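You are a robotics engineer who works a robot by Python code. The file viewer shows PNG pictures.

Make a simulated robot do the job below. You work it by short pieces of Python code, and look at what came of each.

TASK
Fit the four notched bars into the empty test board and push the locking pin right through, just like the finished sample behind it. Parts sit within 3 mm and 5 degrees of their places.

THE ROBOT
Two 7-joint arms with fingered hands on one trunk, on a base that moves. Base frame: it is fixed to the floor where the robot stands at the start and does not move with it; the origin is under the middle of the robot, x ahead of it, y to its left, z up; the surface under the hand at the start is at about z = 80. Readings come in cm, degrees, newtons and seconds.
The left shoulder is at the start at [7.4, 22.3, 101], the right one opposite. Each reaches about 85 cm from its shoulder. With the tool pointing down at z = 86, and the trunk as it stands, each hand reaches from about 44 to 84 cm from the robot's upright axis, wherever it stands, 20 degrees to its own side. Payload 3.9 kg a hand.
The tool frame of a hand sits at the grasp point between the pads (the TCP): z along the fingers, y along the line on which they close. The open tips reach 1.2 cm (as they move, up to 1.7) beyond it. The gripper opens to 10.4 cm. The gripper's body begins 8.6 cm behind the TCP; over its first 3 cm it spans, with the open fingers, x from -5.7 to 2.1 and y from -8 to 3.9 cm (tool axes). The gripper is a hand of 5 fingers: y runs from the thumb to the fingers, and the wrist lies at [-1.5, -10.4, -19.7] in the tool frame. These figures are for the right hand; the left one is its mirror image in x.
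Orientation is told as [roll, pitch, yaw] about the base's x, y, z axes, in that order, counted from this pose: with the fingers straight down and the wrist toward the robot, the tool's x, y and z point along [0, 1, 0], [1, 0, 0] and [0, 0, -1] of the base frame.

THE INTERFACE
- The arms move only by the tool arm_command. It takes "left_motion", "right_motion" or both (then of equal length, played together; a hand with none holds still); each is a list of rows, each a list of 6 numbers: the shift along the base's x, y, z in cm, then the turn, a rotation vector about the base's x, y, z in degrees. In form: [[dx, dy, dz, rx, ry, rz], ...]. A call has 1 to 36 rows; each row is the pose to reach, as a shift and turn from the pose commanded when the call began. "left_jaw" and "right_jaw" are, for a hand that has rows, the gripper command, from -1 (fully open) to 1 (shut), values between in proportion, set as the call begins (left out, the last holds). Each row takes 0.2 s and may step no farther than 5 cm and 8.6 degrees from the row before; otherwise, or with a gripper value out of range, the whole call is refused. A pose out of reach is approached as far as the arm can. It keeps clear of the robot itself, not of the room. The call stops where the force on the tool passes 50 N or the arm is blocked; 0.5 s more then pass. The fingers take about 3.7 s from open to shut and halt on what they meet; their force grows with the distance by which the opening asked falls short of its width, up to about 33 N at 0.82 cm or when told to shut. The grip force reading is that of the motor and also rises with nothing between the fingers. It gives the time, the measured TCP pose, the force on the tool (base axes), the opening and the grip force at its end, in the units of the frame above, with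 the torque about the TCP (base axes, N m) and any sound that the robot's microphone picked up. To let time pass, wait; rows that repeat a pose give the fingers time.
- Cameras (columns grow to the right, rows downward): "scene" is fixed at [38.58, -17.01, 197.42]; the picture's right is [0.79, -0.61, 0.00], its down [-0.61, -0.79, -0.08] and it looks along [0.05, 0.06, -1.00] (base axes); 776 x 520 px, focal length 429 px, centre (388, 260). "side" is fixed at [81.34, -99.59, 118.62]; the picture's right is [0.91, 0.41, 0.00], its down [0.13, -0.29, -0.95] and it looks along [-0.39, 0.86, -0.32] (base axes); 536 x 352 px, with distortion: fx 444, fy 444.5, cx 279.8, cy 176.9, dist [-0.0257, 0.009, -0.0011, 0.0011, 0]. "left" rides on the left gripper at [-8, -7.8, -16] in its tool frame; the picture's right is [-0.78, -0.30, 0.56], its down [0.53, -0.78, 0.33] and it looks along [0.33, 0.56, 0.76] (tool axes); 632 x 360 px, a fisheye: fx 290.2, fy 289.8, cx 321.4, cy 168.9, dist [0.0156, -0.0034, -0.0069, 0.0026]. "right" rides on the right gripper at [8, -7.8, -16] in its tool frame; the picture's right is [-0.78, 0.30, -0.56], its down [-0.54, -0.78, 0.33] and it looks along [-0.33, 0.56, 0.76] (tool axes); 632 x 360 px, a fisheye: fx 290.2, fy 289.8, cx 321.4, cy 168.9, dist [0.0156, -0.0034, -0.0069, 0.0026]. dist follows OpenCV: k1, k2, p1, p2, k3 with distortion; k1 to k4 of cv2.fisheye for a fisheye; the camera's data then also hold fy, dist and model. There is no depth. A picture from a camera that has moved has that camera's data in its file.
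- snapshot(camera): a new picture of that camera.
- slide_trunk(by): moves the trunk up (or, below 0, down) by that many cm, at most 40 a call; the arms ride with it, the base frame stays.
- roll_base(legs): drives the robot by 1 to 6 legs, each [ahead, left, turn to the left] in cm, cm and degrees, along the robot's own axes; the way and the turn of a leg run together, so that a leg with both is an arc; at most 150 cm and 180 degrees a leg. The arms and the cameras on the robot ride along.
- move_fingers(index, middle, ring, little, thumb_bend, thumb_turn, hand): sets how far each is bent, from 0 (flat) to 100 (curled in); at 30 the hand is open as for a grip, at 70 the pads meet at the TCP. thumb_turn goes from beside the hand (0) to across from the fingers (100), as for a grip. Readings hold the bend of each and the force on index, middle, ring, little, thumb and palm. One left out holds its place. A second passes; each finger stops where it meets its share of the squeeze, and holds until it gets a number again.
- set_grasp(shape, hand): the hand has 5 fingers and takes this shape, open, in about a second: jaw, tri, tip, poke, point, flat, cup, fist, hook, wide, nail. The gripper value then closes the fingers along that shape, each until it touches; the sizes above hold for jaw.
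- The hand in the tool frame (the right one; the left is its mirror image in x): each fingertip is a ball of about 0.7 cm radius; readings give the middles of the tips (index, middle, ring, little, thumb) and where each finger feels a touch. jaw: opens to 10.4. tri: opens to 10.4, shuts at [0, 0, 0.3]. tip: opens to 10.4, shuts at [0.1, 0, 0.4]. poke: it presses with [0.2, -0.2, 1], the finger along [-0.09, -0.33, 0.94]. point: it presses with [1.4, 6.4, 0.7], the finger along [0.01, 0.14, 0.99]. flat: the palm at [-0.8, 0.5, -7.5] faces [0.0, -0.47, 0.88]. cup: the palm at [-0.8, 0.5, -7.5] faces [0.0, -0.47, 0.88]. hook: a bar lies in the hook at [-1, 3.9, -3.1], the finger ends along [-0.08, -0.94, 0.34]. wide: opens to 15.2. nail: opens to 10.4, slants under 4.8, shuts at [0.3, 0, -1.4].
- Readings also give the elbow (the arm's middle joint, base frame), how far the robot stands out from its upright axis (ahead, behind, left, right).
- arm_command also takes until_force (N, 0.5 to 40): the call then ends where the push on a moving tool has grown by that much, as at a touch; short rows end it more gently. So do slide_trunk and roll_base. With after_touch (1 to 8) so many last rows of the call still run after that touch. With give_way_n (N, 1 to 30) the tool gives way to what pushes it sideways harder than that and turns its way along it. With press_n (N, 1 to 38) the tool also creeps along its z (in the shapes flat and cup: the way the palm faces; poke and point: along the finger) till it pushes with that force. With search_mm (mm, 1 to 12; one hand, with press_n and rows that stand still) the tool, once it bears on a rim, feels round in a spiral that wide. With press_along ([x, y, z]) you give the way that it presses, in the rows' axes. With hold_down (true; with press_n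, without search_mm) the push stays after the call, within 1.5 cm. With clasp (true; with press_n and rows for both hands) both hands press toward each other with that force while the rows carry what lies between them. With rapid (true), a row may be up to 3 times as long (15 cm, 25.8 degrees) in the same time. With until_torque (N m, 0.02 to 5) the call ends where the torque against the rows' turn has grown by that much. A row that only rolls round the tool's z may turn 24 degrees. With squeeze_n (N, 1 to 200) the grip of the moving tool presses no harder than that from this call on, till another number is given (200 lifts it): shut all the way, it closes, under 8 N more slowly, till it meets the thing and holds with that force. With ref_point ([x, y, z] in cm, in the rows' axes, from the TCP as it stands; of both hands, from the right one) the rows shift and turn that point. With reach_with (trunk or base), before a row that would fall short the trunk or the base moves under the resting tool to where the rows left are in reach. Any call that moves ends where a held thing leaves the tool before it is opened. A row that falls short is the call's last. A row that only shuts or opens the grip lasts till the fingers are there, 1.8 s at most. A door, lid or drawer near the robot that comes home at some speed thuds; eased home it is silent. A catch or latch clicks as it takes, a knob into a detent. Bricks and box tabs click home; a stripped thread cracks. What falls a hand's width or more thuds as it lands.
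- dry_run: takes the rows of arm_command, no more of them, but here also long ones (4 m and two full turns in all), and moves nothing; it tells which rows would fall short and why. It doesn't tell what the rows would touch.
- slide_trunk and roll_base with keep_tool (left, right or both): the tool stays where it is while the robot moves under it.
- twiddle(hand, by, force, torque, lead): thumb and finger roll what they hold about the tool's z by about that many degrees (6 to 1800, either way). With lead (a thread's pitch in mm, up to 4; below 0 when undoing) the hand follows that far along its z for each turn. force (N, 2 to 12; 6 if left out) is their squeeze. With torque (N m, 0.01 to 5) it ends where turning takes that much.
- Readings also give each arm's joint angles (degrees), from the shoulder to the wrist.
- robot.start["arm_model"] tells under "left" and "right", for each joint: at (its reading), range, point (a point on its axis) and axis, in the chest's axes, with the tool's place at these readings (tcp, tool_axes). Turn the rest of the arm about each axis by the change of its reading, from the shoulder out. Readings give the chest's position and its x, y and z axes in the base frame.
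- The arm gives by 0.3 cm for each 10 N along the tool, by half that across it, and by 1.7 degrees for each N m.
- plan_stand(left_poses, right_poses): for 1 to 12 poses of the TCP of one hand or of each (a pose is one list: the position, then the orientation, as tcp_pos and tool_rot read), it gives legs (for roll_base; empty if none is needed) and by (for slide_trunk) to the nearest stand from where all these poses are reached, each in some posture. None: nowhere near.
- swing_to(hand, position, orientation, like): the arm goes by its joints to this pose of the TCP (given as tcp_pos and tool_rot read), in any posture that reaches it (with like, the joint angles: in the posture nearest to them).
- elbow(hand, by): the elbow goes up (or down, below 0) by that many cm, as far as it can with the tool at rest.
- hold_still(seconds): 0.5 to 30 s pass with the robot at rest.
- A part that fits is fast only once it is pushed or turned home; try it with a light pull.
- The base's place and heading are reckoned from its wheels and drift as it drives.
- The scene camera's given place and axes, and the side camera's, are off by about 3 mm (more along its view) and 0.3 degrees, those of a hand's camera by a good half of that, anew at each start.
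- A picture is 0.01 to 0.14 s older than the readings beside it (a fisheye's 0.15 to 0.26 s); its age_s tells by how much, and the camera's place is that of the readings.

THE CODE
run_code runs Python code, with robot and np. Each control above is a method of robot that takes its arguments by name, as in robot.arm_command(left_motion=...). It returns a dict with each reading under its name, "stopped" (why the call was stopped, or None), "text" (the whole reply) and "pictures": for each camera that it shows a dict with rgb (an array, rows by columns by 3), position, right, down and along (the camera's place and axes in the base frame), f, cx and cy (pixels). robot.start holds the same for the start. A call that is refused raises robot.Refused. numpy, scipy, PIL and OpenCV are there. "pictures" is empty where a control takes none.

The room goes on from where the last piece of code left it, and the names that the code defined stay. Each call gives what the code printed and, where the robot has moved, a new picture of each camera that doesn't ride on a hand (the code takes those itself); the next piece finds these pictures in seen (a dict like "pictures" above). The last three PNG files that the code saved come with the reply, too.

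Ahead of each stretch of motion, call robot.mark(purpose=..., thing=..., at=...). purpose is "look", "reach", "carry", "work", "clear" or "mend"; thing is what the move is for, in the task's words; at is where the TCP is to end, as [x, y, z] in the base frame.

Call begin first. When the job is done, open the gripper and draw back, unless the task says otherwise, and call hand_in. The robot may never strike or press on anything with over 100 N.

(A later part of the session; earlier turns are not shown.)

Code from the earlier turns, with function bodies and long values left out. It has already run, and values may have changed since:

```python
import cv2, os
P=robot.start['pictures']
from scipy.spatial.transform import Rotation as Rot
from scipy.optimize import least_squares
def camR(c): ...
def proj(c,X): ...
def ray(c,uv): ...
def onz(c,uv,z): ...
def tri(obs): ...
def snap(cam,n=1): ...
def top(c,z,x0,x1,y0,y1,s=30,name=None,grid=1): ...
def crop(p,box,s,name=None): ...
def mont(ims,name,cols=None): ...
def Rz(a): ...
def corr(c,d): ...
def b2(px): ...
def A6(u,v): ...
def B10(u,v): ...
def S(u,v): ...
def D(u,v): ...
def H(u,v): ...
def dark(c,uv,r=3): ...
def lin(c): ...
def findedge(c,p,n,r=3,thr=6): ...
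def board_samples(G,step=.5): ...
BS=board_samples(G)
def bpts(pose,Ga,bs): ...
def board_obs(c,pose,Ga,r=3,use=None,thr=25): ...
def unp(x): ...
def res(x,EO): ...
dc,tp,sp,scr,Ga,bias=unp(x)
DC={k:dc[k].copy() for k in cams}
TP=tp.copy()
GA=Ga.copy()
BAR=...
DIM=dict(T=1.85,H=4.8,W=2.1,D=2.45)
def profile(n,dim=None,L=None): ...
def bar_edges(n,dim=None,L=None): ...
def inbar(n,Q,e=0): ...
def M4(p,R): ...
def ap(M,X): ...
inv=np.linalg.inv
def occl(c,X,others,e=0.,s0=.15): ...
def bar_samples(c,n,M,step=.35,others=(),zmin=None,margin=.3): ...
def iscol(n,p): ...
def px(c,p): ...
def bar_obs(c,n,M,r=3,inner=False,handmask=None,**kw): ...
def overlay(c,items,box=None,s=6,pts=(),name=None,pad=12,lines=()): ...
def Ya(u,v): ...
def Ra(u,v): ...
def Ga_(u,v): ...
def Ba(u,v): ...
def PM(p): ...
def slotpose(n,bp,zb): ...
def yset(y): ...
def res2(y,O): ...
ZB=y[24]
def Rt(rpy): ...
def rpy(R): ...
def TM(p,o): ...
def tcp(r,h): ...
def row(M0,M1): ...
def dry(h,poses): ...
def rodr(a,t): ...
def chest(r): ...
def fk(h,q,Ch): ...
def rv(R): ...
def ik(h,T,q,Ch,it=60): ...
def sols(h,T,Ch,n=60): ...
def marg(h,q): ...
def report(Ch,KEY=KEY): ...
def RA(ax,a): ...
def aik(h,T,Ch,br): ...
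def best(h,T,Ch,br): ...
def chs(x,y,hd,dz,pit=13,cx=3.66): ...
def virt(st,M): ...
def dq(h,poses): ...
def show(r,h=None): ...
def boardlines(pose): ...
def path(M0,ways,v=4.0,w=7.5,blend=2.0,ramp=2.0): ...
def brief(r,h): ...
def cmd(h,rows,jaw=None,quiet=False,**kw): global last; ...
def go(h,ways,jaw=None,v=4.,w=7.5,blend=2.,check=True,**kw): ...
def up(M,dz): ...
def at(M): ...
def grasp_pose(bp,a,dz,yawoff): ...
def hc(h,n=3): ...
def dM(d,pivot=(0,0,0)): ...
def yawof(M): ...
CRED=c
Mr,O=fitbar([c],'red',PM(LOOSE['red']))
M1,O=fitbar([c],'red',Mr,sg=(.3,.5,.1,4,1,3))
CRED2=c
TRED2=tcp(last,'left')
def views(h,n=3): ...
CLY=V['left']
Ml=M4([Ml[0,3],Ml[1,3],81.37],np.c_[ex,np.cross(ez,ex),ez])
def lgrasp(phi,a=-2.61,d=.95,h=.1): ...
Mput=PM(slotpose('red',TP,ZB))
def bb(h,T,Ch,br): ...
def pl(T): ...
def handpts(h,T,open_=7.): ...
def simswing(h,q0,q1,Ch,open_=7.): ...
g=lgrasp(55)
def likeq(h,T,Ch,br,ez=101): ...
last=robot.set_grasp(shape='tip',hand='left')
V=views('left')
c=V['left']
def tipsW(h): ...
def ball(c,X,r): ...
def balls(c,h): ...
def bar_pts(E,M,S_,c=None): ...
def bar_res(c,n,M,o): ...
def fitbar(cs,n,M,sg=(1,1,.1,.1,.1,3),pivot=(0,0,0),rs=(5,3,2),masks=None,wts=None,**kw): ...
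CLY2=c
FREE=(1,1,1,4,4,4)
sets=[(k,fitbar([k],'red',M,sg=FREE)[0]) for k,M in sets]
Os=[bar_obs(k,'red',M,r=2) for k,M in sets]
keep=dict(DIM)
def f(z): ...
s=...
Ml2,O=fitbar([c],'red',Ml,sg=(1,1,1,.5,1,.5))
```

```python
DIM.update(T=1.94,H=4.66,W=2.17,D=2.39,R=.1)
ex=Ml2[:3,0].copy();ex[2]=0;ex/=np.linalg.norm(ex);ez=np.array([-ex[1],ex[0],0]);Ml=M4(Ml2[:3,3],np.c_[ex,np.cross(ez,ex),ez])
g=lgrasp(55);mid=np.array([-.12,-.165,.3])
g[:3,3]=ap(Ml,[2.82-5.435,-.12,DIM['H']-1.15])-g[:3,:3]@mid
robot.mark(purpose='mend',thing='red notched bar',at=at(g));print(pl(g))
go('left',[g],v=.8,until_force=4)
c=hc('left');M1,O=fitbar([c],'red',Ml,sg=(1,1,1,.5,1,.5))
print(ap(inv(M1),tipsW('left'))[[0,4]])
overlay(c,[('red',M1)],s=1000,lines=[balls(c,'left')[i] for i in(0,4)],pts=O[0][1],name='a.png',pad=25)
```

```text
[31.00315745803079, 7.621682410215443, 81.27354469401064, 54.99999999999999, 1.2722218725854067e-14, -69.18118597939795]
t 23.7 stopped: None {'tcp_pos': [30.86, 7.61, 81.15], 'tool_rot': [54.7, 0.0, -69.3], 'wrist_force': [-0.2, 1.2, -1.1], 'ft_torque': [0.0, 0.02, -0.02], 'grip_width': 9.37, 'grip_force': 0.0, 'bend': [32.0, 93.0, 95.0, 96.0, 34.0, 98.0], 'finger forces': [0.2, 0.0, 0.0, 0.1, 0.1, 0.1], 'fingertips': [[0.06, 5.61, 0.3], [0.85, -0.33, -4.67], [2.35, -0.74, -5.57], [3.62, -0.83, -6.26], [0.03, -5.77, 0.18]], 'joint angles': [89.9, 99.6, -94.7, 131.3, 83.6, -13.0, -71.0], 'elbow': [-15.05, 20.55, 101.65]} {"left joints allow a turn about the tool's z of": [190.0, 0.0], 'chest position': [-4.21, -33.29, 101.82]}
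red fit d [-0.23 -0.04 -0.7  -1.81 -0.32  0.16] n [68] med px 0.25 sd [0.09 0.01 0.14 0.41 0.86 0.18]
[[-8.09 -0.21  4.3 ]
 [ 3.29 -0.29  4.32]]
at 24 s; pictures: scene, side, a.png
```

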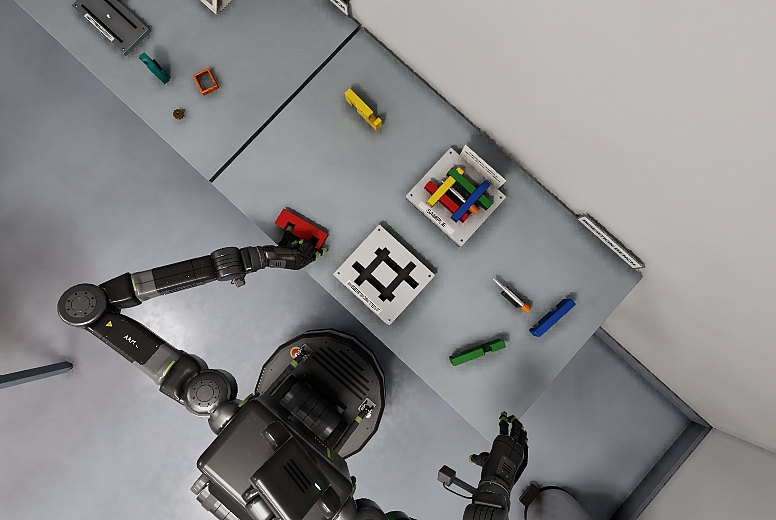

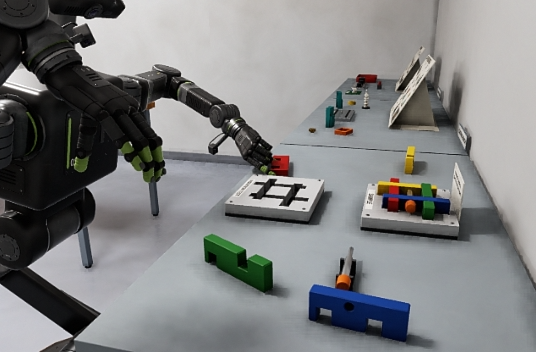

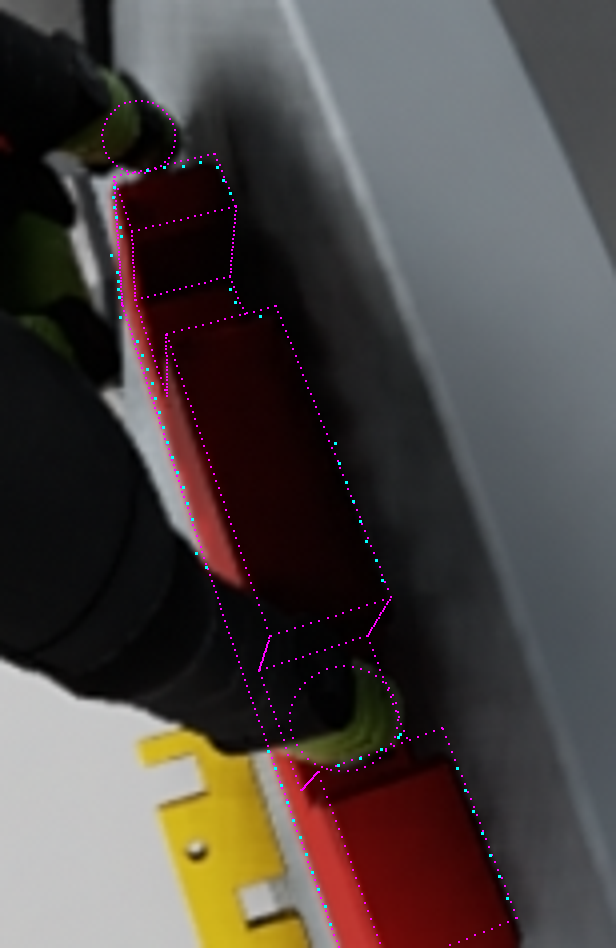

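```python
def bright(c,gm=.55):
    c2={k:v for k,v in c.items() if k!='_lin'};c2['rgb']=(255*(c['rgb']/255.)**gm).astype(np.uint8);return c2
def tipmask(c,h,r=1.25):
    m=np.zeros(c['rgb'].shape[:2],np.uint8);T=tcp(last,h);s=1 if h=='right' else -1
    for X in tipsW(h): cv2.fillConvexPoly(m,proj(c,ball(c,X,r)).astype(np.int32),1)
    th=tipsW(h)[4];base=ap(T,[s*.5,-4.5,-5.5])
    for t in np.linspace(0,1,8): cv2.fillConvexPoly(m,proj(c,ball(c,th*(1-t)+base*t,r+.7*t)).astype(np.int32),1)
    return m>0
M1,O=fitbar([c],'red',Ml,sg=(.5,.3,.3,.5,1,.5),masks=[tipmask(c,'left')])
print(ap(inv(M1),ap(tcp(last,'left'),[[-.15,5.27,.37],[-.1,-5.6,.22]])))
overlay(bright(c),[('red',M1)],s=1100,pts=O[0][1],name='a.png',pad=25)
```

```text
red fit d [ 0.15 -0.09 -0.05 -0.54  0.07  0.19] n [48] med px 0.26 sd [0.09 0.02 0.17 0.43 0.81 0.18]
[[-8.16  0.15  3.66]
 [ 2.71 -0.01  3.74]]
at 24 s; pictures: a.png
```

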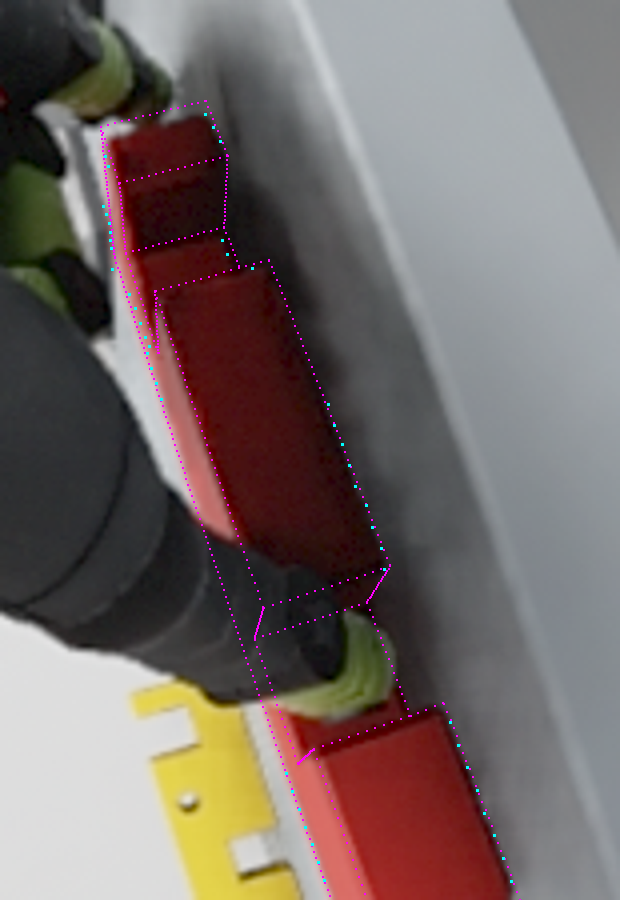

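```python
cb=bright(c,.7);m=tipmask(c,'left');m[:230]=False
M1,O=fitbar([cb],'red',Ml@dM([.35,-.05,-.3,0,0,0]),sg=(.5,.3,.5,.5,1,.5),masks=[m],rs=(4,3,2))
print(ap(inv(M1),ap(tcp(last,'left'),[[-.15,5.27,.37],[-.1,-5.6,.22]])))
s_now=corr(snap('scene',2),DC['scene'])
Ma,_=fitbar([V['scene']],'red',up(Ml,.45),sg=(1,.01,1,.1,3,.1));Mb,_=fitbar([s_now],'red',up(Ml,.45),sg=(1,.01,1,.1,3,.1))
mont([overlay(bright(c),[('red',M1)],s=1100,pts=O[0][1],pad=25),overlay(s_now,[('red',Ma)],s=800,pad=15)],'a.png')
```

```text
red fit d [-0.05 -0.01  0.23 -0.13 -2.   -0.29] n [65] med px 0.20 sd [0.1  0.02 0.15 0.38 0.95 0.2 ]
[[-8.17  0.08  3.98]
 [ 2.69  0.01  3.67]]
red fit d [-0.04 -0.    0.1   0.01 -0.16  0.  ] n [128] med px 0.15 sd [0.03 0.01 0.02 0.1  0.25 0.1 ]
red fit d [ 0.07 -0.   -0.    0.01 -1.1   0.  ] n [113] med px 0.13 sd [0.03 0.01 0.02 0.1  0.26 0.1 ]
at 24 s; pictures: a.png
```

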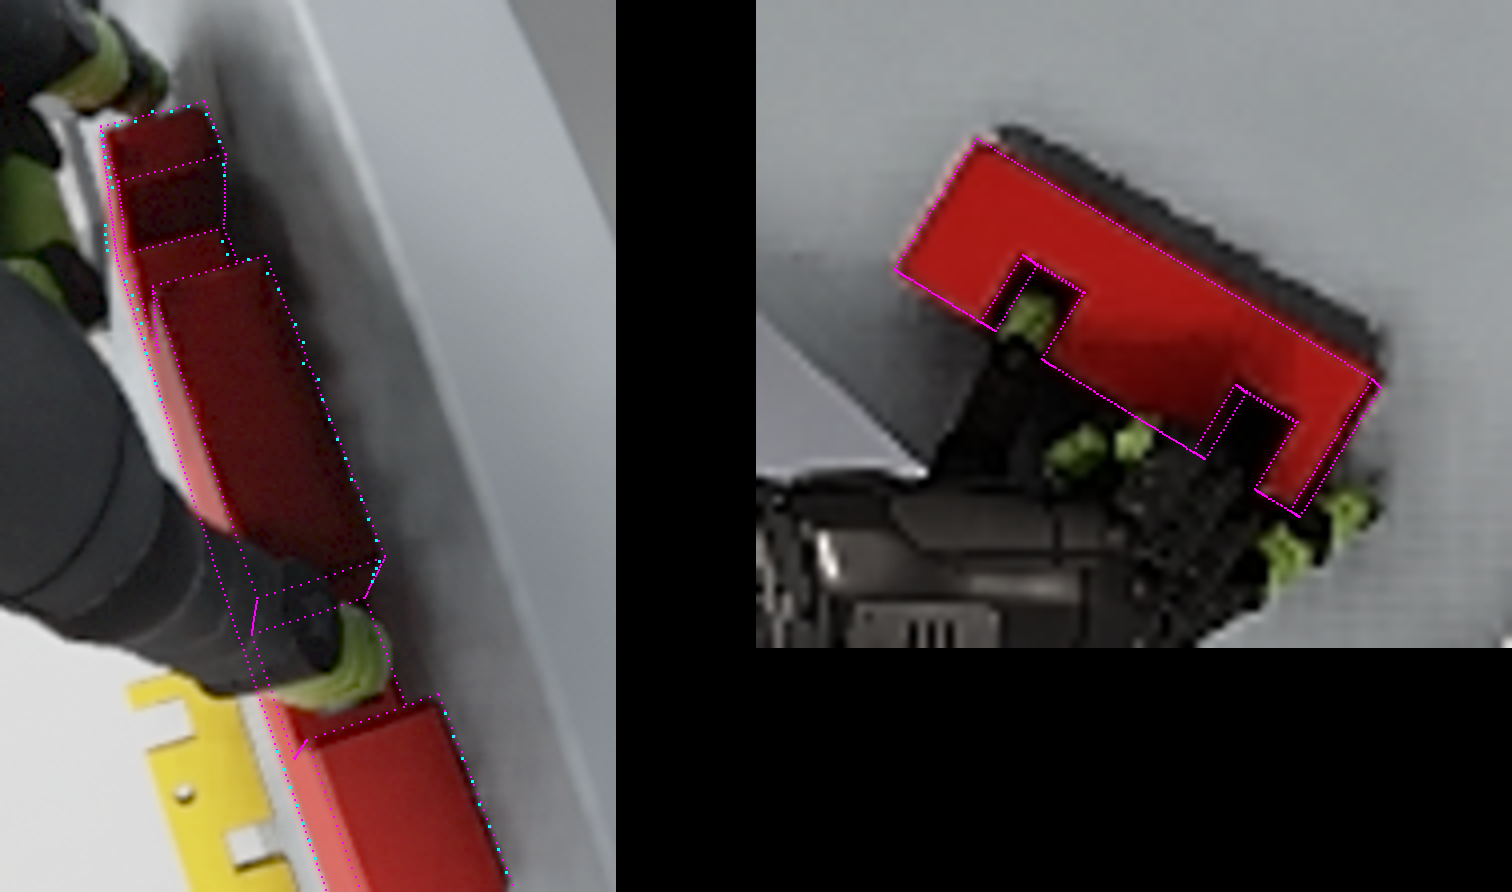

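```python
d=-.25*ex*0-.25*ez+.1*ex+[0,0,.05]
cmd('left',[[*d,0,0,0]]*2,quiet=True)
cmd('left',[[0]*6]*3,jaw=1,squeeze_n=8)
assert last['left_grip_width']>8
cmd('left',[[0,0,z,0,0,0] for z in(.3,.7,1.1,1.5,1.5,1.5,1.5)])
V=views('left');c=V['left']
M2,O=fitbar([bright(c,.7)],'red',up(M1,1.5),sg=(.5,.5,.5,8,3,3),pivot=(0,0,3.6),rs=(6,4,3,2))
mont([overlay(bright(c),[('red',M2)],s=1100,pts=O[0][1],pad=25),overlay(V['side'],[('red',M2)],s=800,pad=15)],'a.png')
```

```text
t 25.8 stopped: None {'tcp_pos': [31.16, 7.64, 81.27], 'tool_rot': [54.7, 0.0, -69.4], 'wrist_force': [0.2, 0.7, -0.2], 'mean force': [-0.16, -0.04, 0.14], 'ft_torque': [-0.02, -0.03, -0.01], 'grip_width': 8.72, 'grip_force': 8.0, 'bend': [37.0, 98.0, 100.0, 100.0, 36.0, 98.0], 'finger forces': [8.7, 0.0, 0.0, 0.0, 8.7, 0.1], 'fingertips': [[0.02, 4.87, 0.39], [0.94, -0.23, -5.59], [2.53, -0.69, -6.27], [3.59, -0.77, -6.84], [0.01, -5.23, 0.29]], 'touch': [[-0.15, 4.44, -0.33], None, None, None, [-0.01, -4.56, -0.48]], 'joint angles': [90.0, 99.3, -94.4, 130.8, 84.5, -13.3, -71.6], 'elbow': [-14.74, 20.81, 101.6]} {"left joints allow a turn about the tool's z of": [200.0, 0.0], 'chest position': [-4.21, -33.29, 101.82]}
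t 27.4 stopped: None {'tcp_pos': [31.23, 7.78, 82.8], 'tool_rot': [54.7, 0.0, -69.3], 'wrist_force': [-0.6, -0.5, -0.7], 'mean force': [-0.07, -0.24, -0.5], 'ft_torque': [-0.05, -0.01, 0.0], 'grip_width': 8.61, 'grip_force': 8.5, 'bend': [37.0, 100.0, 100.0, 100.0, 37.0, 98.0], 'finger forces': [8.4, 0.0, 0.1, 0.0, 8.4, 0.1], 'fingertips': [[0.02, 4.87, 0.39], [0.95, -0.2, -5.81], [2.5, -0.49, -6.47], [3.74, -0.45, -7.06], [0.01, -5.07, 0.32]], 'touch': [[-0.15, 4.47, -0.28], None, None, None, [0.07, -4.51, -0.24]], 'joint angles': [94.2, 100.3, -94.6, 131.5, 88.2, -16.7, -73.4], 'elbow': [-15.29, 20.55, 101.47]} {"left joints allow a turn about the tool's z of": [200.0, -10.0], 'chest position': [-4.07, -33.21, 101.83]}
red fit d [-0.14 -0.07 -0.01  1.43 -0.97 -0.26] n [91] med px 0.12 sd [0.04 0.03 0.11 0.25 0.77 0.15]
at 27 s; pictures: scene, side, a.png
```

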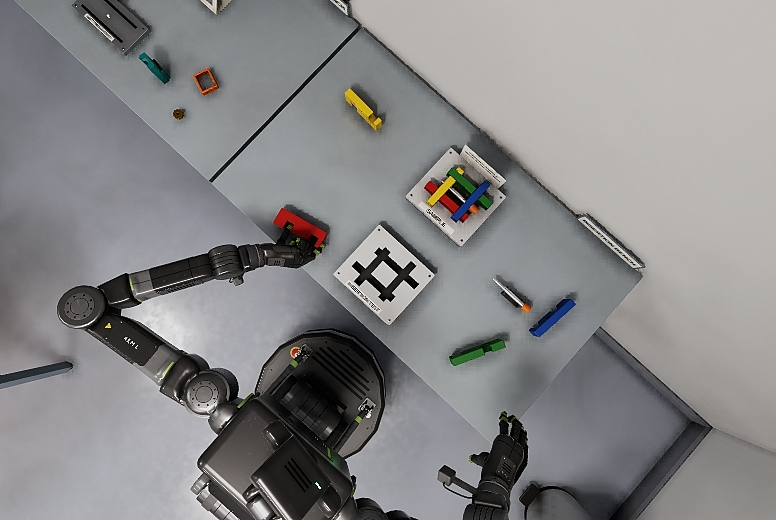

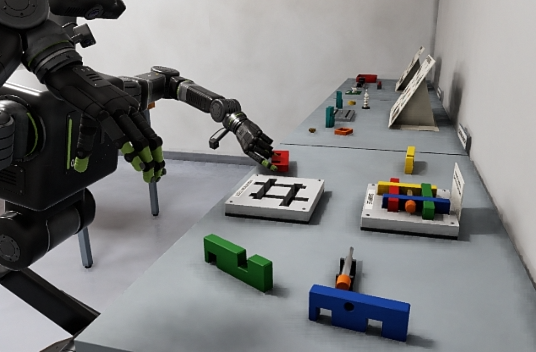

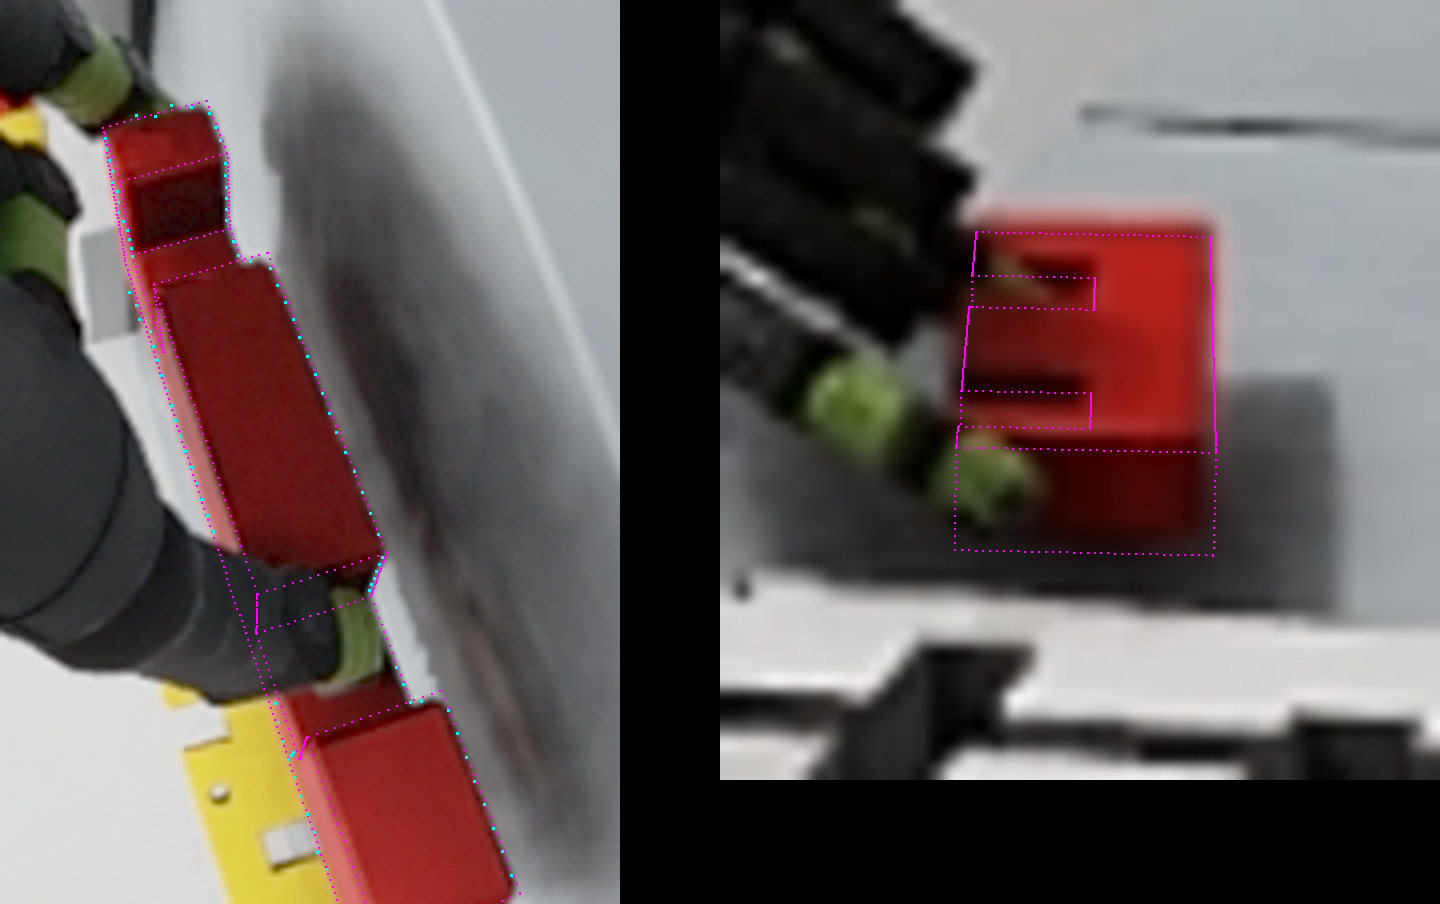

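```python
T0=tcp(last,'left');HB=inv(T0)@M2;HB0=HB.copy()
Mu=PM([33.5,7.5,84.0,106]);Tu=Mu@inv(HB)
robot.mark(purpose='mend',thing='red notched bar',at=at(Tu))
rows=path(T0,[Tu],v=3,w=6.5)
cor=np.array([[a,b,z] for a in(-7,7) for b in(-1,1) for z in(0,4.66)])
def rowM(T0,r): return M4(T0[:3,3]+r[:3],Rot.from_rotvec(r[3:],degrees=True).as_matrix()@T0[:3,:3])
print([round(ap(rowM(T0,r)@HB,cor)[:,2].min(),1) for r in rows])
go('left',[Tu],v=3,w=6.5)
V=views('left');c=V['left']
M2,O=fitbar([bright(c,.8)],'red',tcp(last,'left')@HB,sg=(.5,.5,.5,8,3,3),pivot=(0,0,3.6),rs=(6,4,3,2),masks=[tipmask(c,'left')])
overlay(c,[('red',M2)],box=(150,0,632,360),s=3,pts=O[0][1],lines=[boardlines(TP)],name='a.png');overlay(V['side'],[('red',M2)],s=700,pad=15,name='b.png')
```

```text
[np.float64(81.3), np.float64(81.3), np.float64(81.2), np.float64(81.2), np.float64(81.2), np.float64(81.3), np.float64(81.4), np.float64(81.6), np.float64(81.7), np.float64(82.0), np.float64(82.3), np.float64(82.6), np.float64(83.0), np.float64(83.4), np.float64(83.8), np.float64(84.0)]
t 31.0 stopped: None {'tcp_pos': [34.5, 4.9, 87.56], 'tool_rot': [-33.9, -3.0, -73.4], 'wrist_force': [-0.4, -0.1, -0.5], 'ft_torque': [-0.01, -0.02, 0.04], 'grip_width': 8.69, 'grip_force': 7.3, 'bend': [37.0, 100.0, 100.0, 100.0, 37.0, 98.0], 'finger forces': [8.7, 0.0, 0.1, 0.0, 8.7, 0.1], 'fingertips': [[0.02, 4.87, 0.39], [0.95, -0.2, -5.81], [2.49, -0.4, -6.67], [3.74, -0.45, -7.06], [0.01, -5.07, 0.32]], 'touch': [[-0.14, 4.37, -0.24], None, None, None, [-0.04, -4.5, -0.41]], 'joint angles': [104.0, 49.3, -88.6, 61.0, 139.4, -105.7, -54.3], 'elbow': [12.51, 17.08, 101.52]} {"left joints allow a turn about the tool's z of": [20.0, -190.0], 'chest position': [-4.04, -33.18, 101.77]}
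red fit d [-0.03 -0.03 -0.11 -1.52  0.11  0.01] n [65] med px 0.10 sd [0.05 0.03 0.13 0.31 0.84 0.15]
at 31 s; pictures: scene, side, a.png, b.png
```

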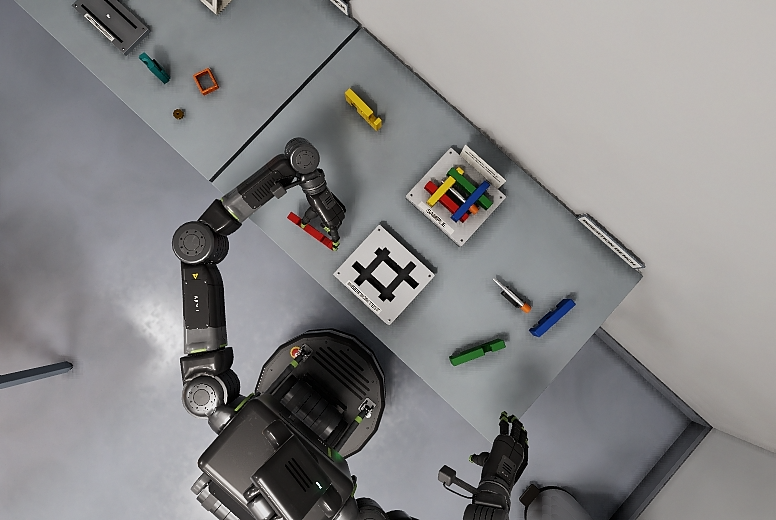

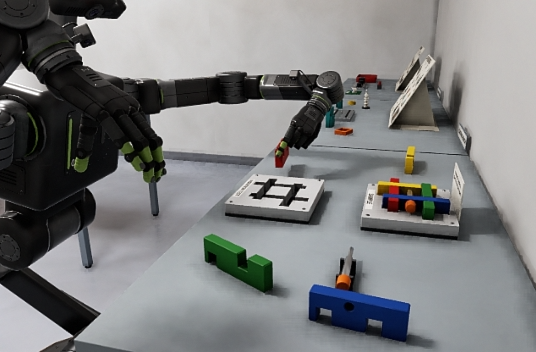

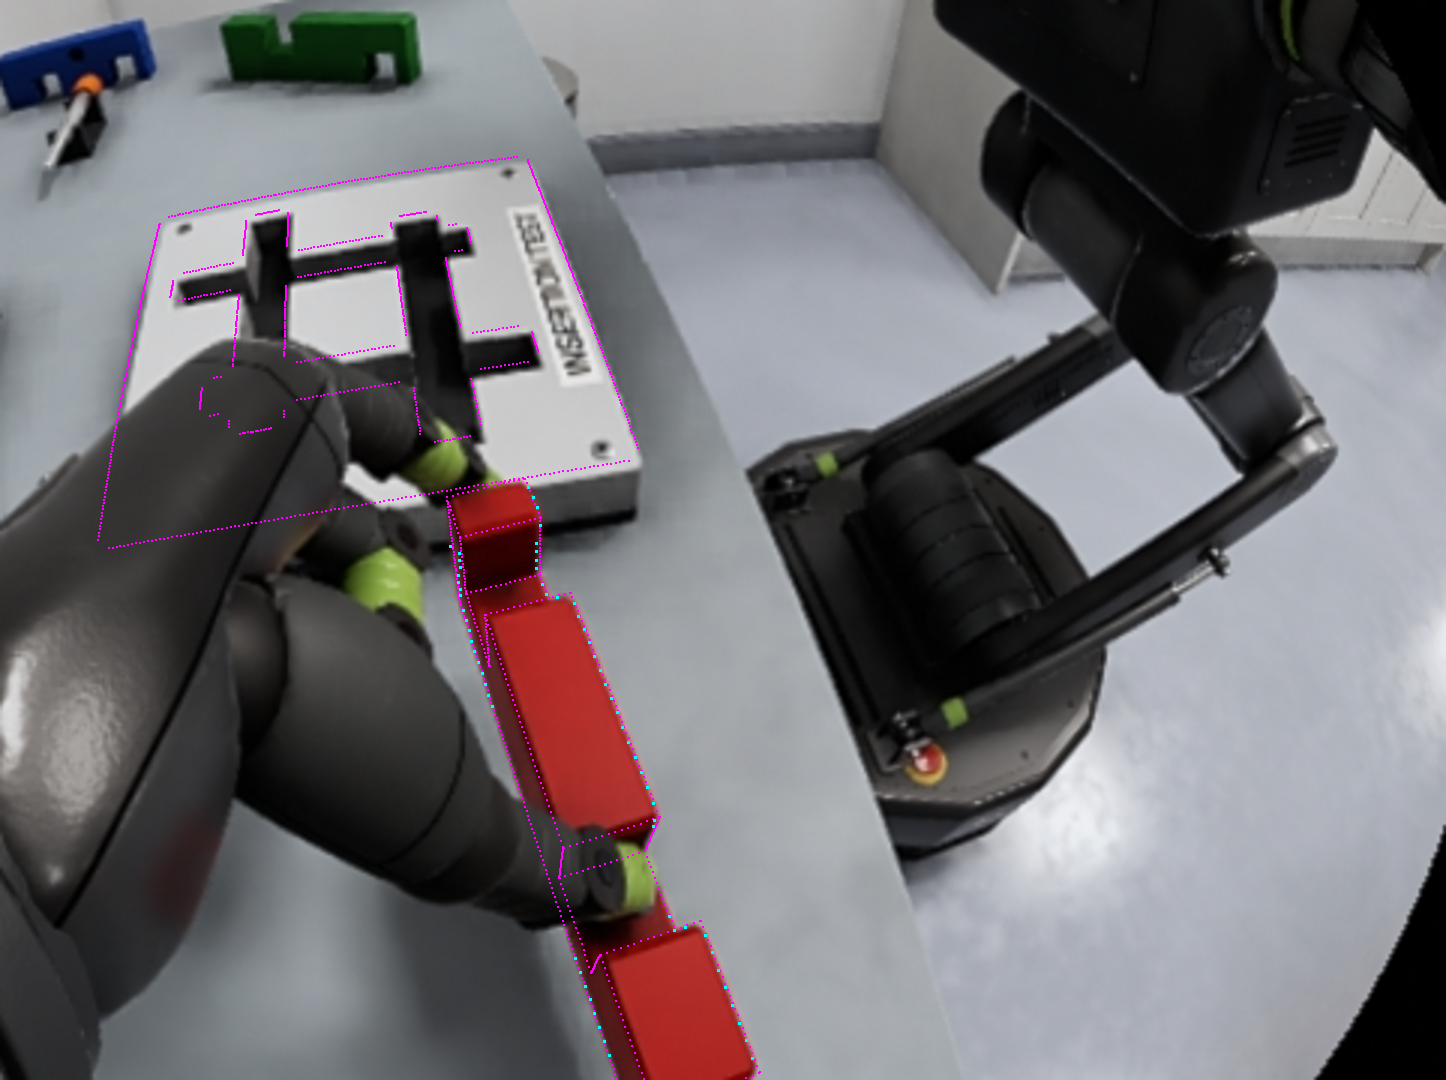

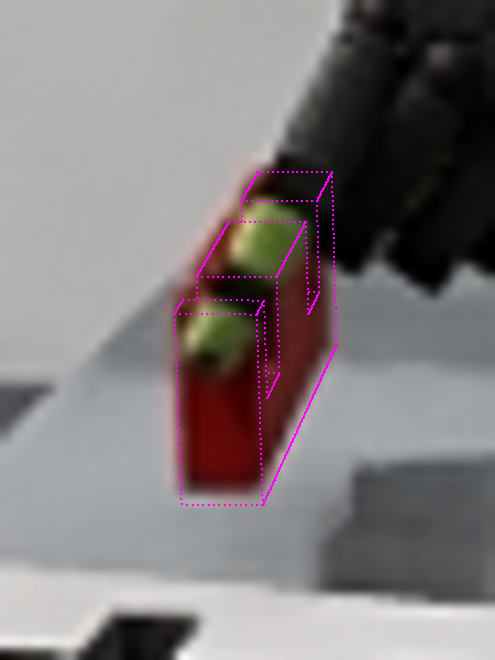

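```python
def movecam(c,E):
    c2=dict(c);c2['position']=ap(E,c['position'])
    for k in('right','down','along'):c2[k]=E[:3,:3]@c[k]
    return c2
HANDPOLY=np.array([(0,222),(70,208),(100,212),(175,148),(215,108),(245,108),(268,135),(268,175),(300,200),(310,260),(290,300),(225,265),(185,345),(185,360),(0,360)])
def handmask(c,h):
    m=tipmask(c,h,1.1).astype(np.uint8);P_=HANDPOLY.copy()
    if h=='right':P_[:,0]=642-P_[:,0]
    cv2.fillPoly(m,[P_.astype(np.int32)],1);T=tcp(last,h);s=1 if h=='right' else -1
    a=tipsW(h)[0];b=ap(T,[s*1,5.3,-4]);k=ap(T,[s*1.2,2.5,-8])
    for A,B in((a,b),(b,k)):
        for t in np.linspace(0,1,8): cv2.fillConvexPoly(m,proj(c,ball(c,A*(1-t)+B*t,1.1)).astype(np.int32),1)
    return m>0
def locate(c,h,bars=(),E0=None,placed=(),rs=(6,3,2),sg=(.4,.4,.4,.5,.5,.5)):
    lin(c);d=np.zeros(6);E0=np.eye(4) if E0 is None else E0;pv=tcp(last,h)[:3,3];m=handmask(c,h);sg=np.array(sg)
    for r in rs:
        cc=movecam(c,dM(d,pv)@E0);X,_,_=bpts(TP,GA,BS);use=~occl(cc,X,list(bars)+list(placed),.2,0)
        idx,q,n=board_obs(cc,TP,GA,r,use,thr=12);sgn=np.where(BS[idx,0]==4,-1,1)[:,None]
        k=np.array([not m[int(p[1]),int(p[0])] and px(c,p+2*nn).mean()>1.12*px(c,p-2*nn).mean() for p,nn in zip(q,n*sgn)]);idx,q,n=idx[k],q[k],n[k]
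        O=[bar_obs(cc,b,M,r=r,handmask=m,others=[o for o in list(bars)+list(placed) if o[1] is not M],zmin=83.5 if M[2,3]>80.8 else None) for b,M in placed]
        def f(d):
            cc=movecam(c,dM(d,pv)@E0)
            return np.concatenate([d/sg,(((proj(cc,X[idx])-q)*n).sum(1)+bias[h]*np.where(BS[idx,0]==4,-.5,1))/np.where(BS[idx,0]==4,.8,.4)]+[bar_res(cc,b,M,o)/.7 for (b,M),o in zip(placed,O)])
        s=least_squares(f,d,loss='soft_l1' if r>2 else 'cauchy');d=s.x
    E=dM(d,pv)@E0
    print('locate: tcp shift',ap(E,pv)-pv,'rot',Rot.from_matrix(E[:3,:3]).as_rotvec(degrees=True),'n',len(idx),[len(o[0]) for o in O],'med %.2f'%(np.median(abs(s.fun[6:]))*.4),'sd',np.sqrt(np.diag(inv(s.jac.T@s.jac+1e-6*np.eye(6)))))
    return movecam(c,E),E,np.concatenate([q]+[o[1] for o in O])
def err(M,Mt):
    D_=inv(Mt)@M;return np.r_[D_[:3,3],Rot.from_matrix(D_[:3,:3]).as_rotvec(degrees=True)]
cw,E,q=locate(c,'left',[('red',M2)])
Mw,O=fitbar([cw,V['side'],V['scene']],'red',E@M2,sg=FREE,masks=[tipmask(c,'left'),None,None])
HB=inv(E@tcp(last,'left'))@Mw
Tg=inv(E)@Mput@inv(HB)
robot.mark(purpose='carry',thing='red notched bar',at=at(Tg))
go('left',[up(tcp(last,'left'),.8),up(Tg,3.6),up(Tg,2.7)],v=3,blend=.8)
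def measure(h,n,placed=(),box=(150,0,632,360)):
    global V,E,Mw,HB,cw
    V=views(h);c=V[h];Mh=E@tcp(last,h)@HB
    cw,E,q=locate(c,h,[(n,Mh)],E,placed)
    Mw,O=fitbar([cw,V['side'],V['scene']],n,E@tcp(last,h)@HB,sg=(.3,.3,.3,3,2,2),pivot=(0,0,3.5),masks=[handmask(c,h),None,None],others=placed,zmin=83.45)
    HBn=inv(E@tcp(last,h))@Mw;print('in-hand change',err(HBn,HB));HB=HBn
    print('bar vs slot (along, across, up, roll, pitch, yaw)',err(Mw,PM(slotpose(n,TP,ZB))))
    if h=='right': box=(642-box[2],0,642-box[0],360)
    overlay(cw,[(n,Mw)]+list(placed),box=box,s=3,pts=np.r_[q,O[0][1]],lines=[boardlines(TP)],name='a.png')
    mont([overlay(V[k],[(n,Mw)],s=800,lines=[boardlines(TP)],pad=3,pts=o[1]) for k,o in zip(('side','scene'),O[1:])],'b.png')
measure('left','red')
```

```text
locate: tcp shift [-0.03 -0.15  0.25] rot [ 0.03 -0.19  0.3 ] n 199 [] med 0.09 sd [0.04 0.05 0.07 0.14 0.14 0.11]
red fit d [-0.02 -0.01  0.05 -0.    0.46  0.13] n [64, 80, 118] med px 0.11 sd [0.04 0.01 0.04 0.15 0.41 0.09]
t 34.3 stopped: None {'tcp_pos': [38.72, -15.19, 87.39], 'tool_rot': [-35.7, -2.8, -80.3], 'wrist_force': [0.0, -0.2, 0.2], 'ft_torque': [-0.02, 0.03, 0.01], 'grip_width': 8.52, 'grip_force': 8.1, 'bend': [37.0, 100.0, 100.0, 100.0, 38.0, 99.0], 'finger forces': [8.5, 0.0, 0.0, 0.0, 8.6, 0.0], 'fingertips': [[0.02, 4.87, 0.39], [0.95, -0.2, -5.81], [2.49, -0.4, -6.67], [3.74, -0.45, -7.06], [0.11, -5.09, 0.28]], 'touch': [[-0.11, 4.42, -0.25], None, None, None, [-0.08, -4.57, -0.15]], 'joint angles': [103.6, 29.3, -89.0, 66.8, 141.7, -91.6, -41.6], 'elbow': [20.72, 9.35, 101.52]} {"left joints allow a turn about the tool's z of": [30.0, -180.0], 'chest position': [-4.02, -33.35, 101.81]}
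locate: tcp shift [-0.03 -0.12  0.19] rot [-0.02  0.1   0.07] n 85 [] med 0.08 sd [0.04 0.02 0.02 0.17 0.45 0.1 ]
red fit d [ 0.06 -0.16 -0.29 -0.59  0.75  0.03] n [54, 43, 101] med px 0.24 sd [0.02 0.01 0.06 0.29 0.5  0.11]
in-hand change [ 0.01 -0.2  -0.28 -0.59  0.75  0.03]
bar vs slot (along, across, up, roll, pitch, yaw) [ 0.03 -0.02  2.4  -0.31  1.03 -0.34]
at 34 s; pictures: scene, side, a.png, b.png
```

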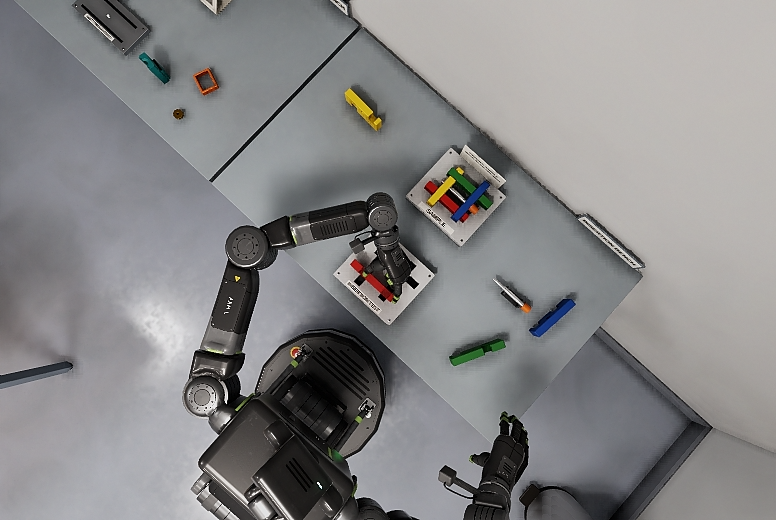

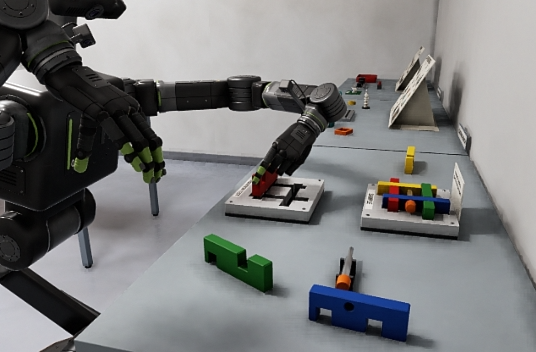

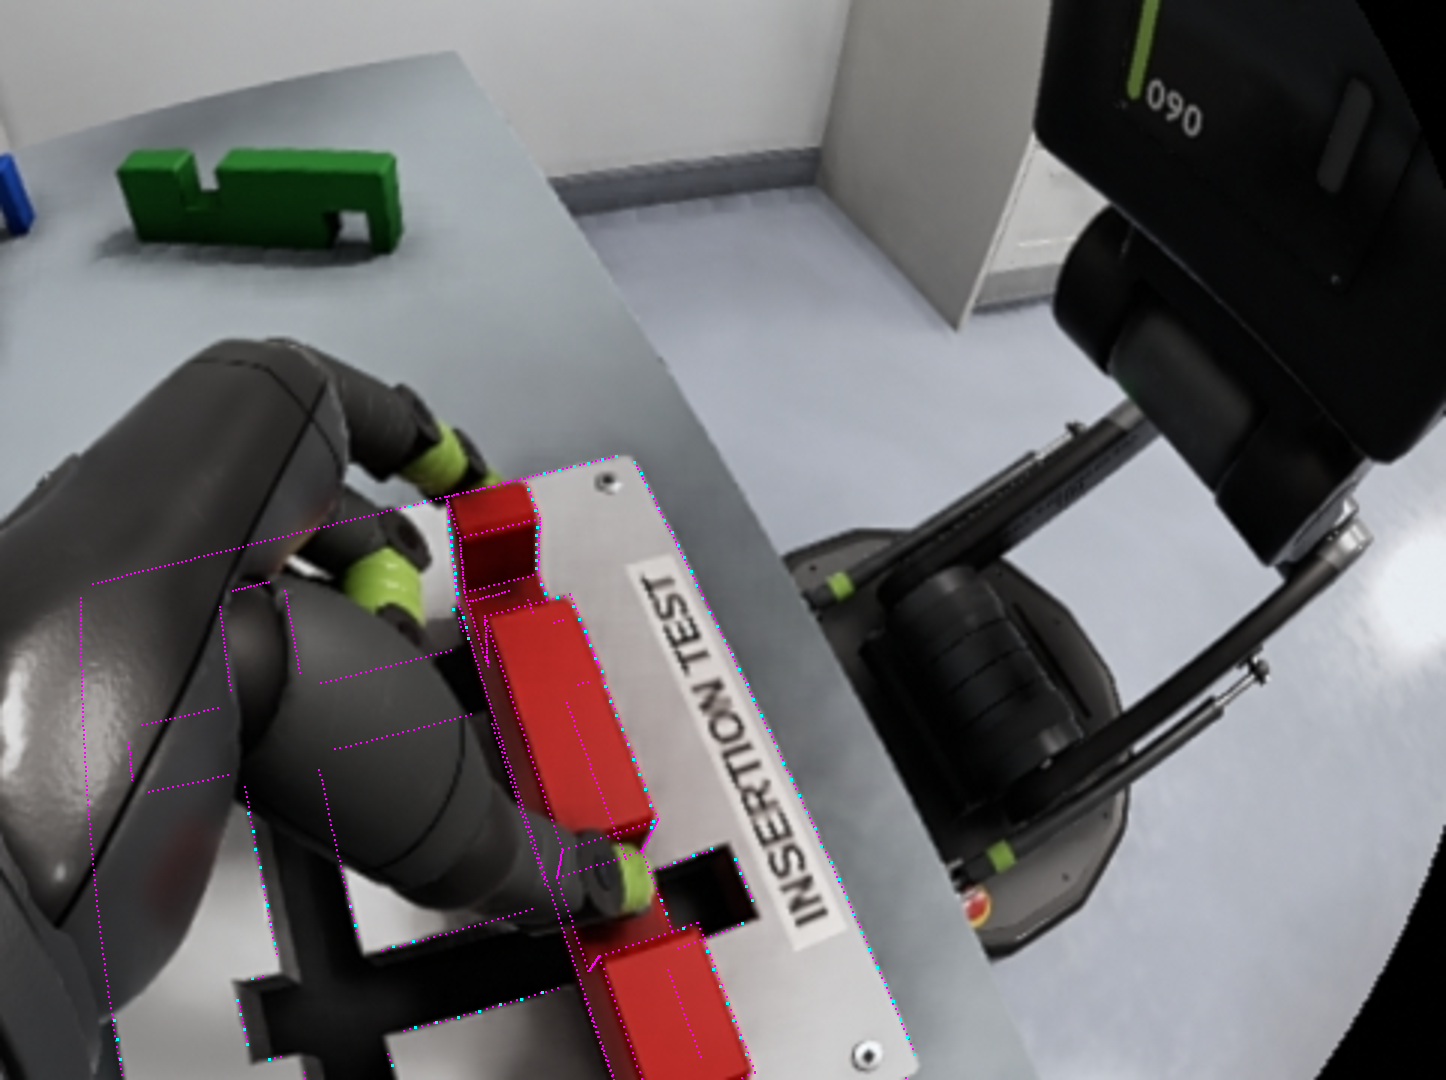

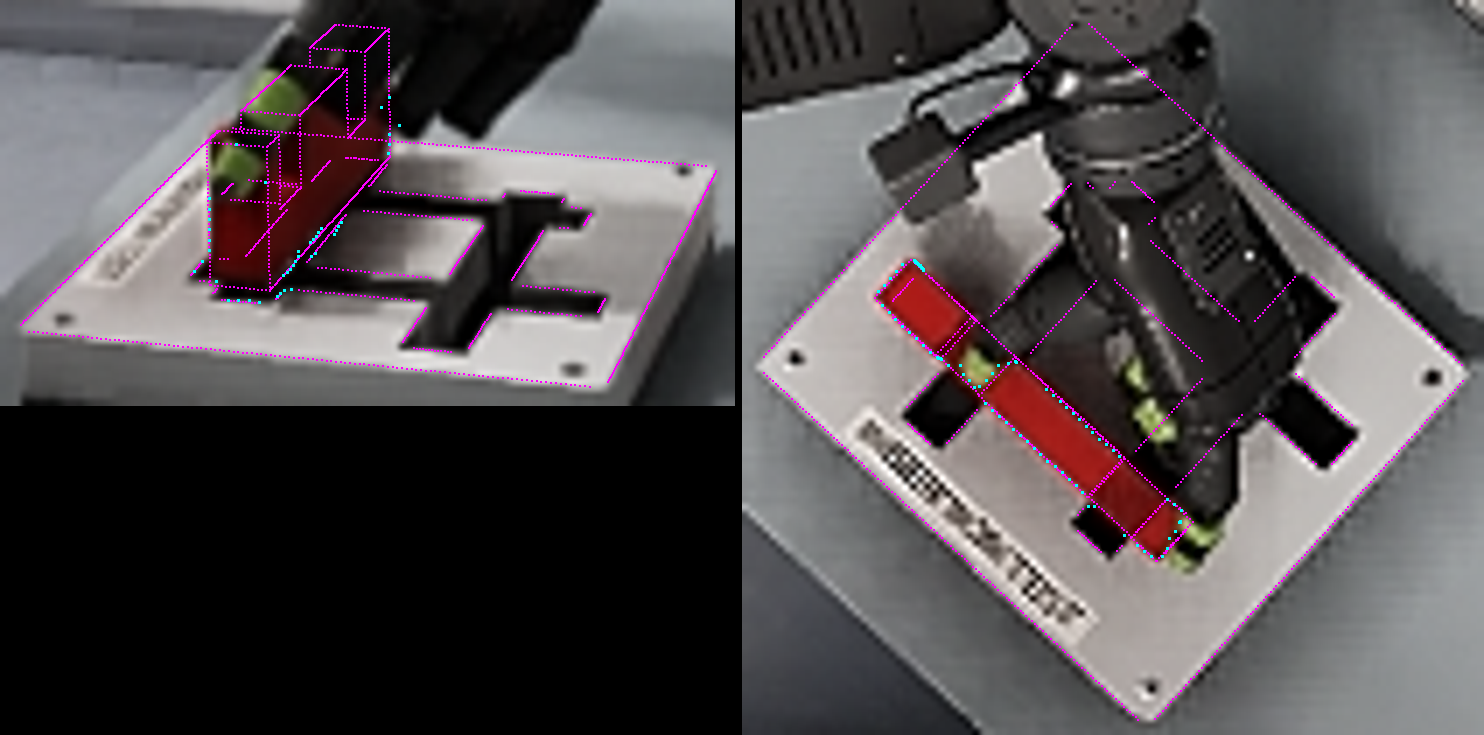

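```python
def camM(c): 
    U,_,Vt=np.linalg.svd(camR(c).T);return M4(c['position'],U@Vt)
CT={h:inv(tcp(robot.start,h))@camM(corr(P[h],DC[h])) for h in('left','right')}
print(err(inv(TRED2)@camM(CRED2),CT['left']),err(inv(tcp(last,'left'))@camM(V['left']),CT['left']))
CHV=dict(red=[1,-.5,-.5],green=[-.5,1,-.5],yellow=[.5,.5,-1],blue=[-.8,-.2,1])
def chroma(c,n):
    k='_ch'+n
    if k not in c:
        ch=lin(c)@np.array(CHV[n]);c[k]=np.stack([ch,0*ch,0*ch],-1)
    c2=dict(c);c2['_lin']=c[k];return c2
USECH={'fisheye':False,'radial':True,None:True}
def bar_obs(c,n,M,r=3,inner=False,handmask=None,**kw):
    S_=bar_samples(c,n,M,**kw)
    if len(S_)==0: return S_,np.zeros((0,2)),np.zeros((0,2))
    X,T=bar_pts(bar_edges(n),M,S_,c);p=proj(c,X);t=proj(c,X+.05*T)-p;t/=np.linalg.norm(t,axis=1)[:,None];nn=np.stack([-t[:,1],t[:,0]],1)
    idx=[];q=[];cc=chroma(c,n)
    for i in range(len(X)):
        if not S_[i,2] and not inner: continue
        s=findedge(cc if S_[i,2] else c,p[i],nn[i],r,4)
        if s is None: continue
        if not USECH[c.get('model')]:
            s2=findedge(c,p[i]+s*nn[i],nn[i],1.5)
            if s2 is not None and abs(s2)<.7: s+=s2
        f=p[i]+s*nn[i]
        if handmask is not None and handmask[int(f[1]),int(f[0])]: continue
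        a,b=px(cc,f+2.5*nn[i])[0],px(cc,f-2.5*nn[i])[0]
        ca,cb=iscol(n,px(c,f+2*nn[i])),iscol(n,px(c,f-2*nn[i]))
        if (S_[i,2] and (ca or cb) and min(a,b)<.4*max(a,b)) or (not S_[i,2] and ca and cb): idx.append(i);q.append(f)
    return S_[idx],np.array(q).reshape(-1,2),nn[idx]
hm=handmask(V['left'],'left')
for cs,ms in(([cw],[hm]),([V['side'],V['scene']],None),([cw,V['side'],V['scene']],[hm,None,None])):
    Mx,O=fitbar(cs,'red',up(Mw,.3),sg=(.3,.3,.3,3,2,2),pivot=(0,0,3.5),masks=ms);print(err(Mx,Mput))
Mx2,O2=fitbar([cw],'red',up(Mw,.3),sg=(.3,.3,.3,3,2,2),pivot=(0,0,3.5),masks=[hm],inner=True);print(err(Mx2,Mput))
mont([overlay(k,[('red',Mx)],s=900,pts=o[1]) for k,o in zip(cs,O)],'b.png')
```

```text
[ 0.13 -0.1   0.08 -0.08 -0.13  0.07] [-0.06  0.14  0.03  0.05 -0.17 -0.05]
red fit d [ 0.04 -0.03 -0.15  0.01 -0.19 -0.15] n [69] med px 0.14 sd [0.04 0.03 0.12 0.3  0.67 0.12]
[ 0.07 -0.05  2.55 -0.3   0.84 -0.49]
red fit d [ 0.19  0.09 -0.13 -0.32  0.63  0.05] n [68, 132] med px 0.22 sd [0.06 0.02 0.04 0.35 0.39 0.19]
[ 0.17  0.05  2.57 -0.63  1.66 -0.29]
red fit d [ 0.03 -0.02 -0.1   0.01  0.74 -0.08] n [67, 68, 107] med px 0.22 sd [0.02 0.01 0.04 0.19 0.43 0.09]
[ 0.01 -0.04  2.6  -0.29  1.77 -0.42]
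red fit d [-0.02  0.02 -0.41 -0.54  0.3  -0.02] n [101] med px 0.17 sd [0.04 0.01 0.07 0.17 0.44 0.09]
[-0.02 -0.03  2.3  -0.84  1.34 -0.36]
at 34 s; pictures: none, as the robot has not moved
```

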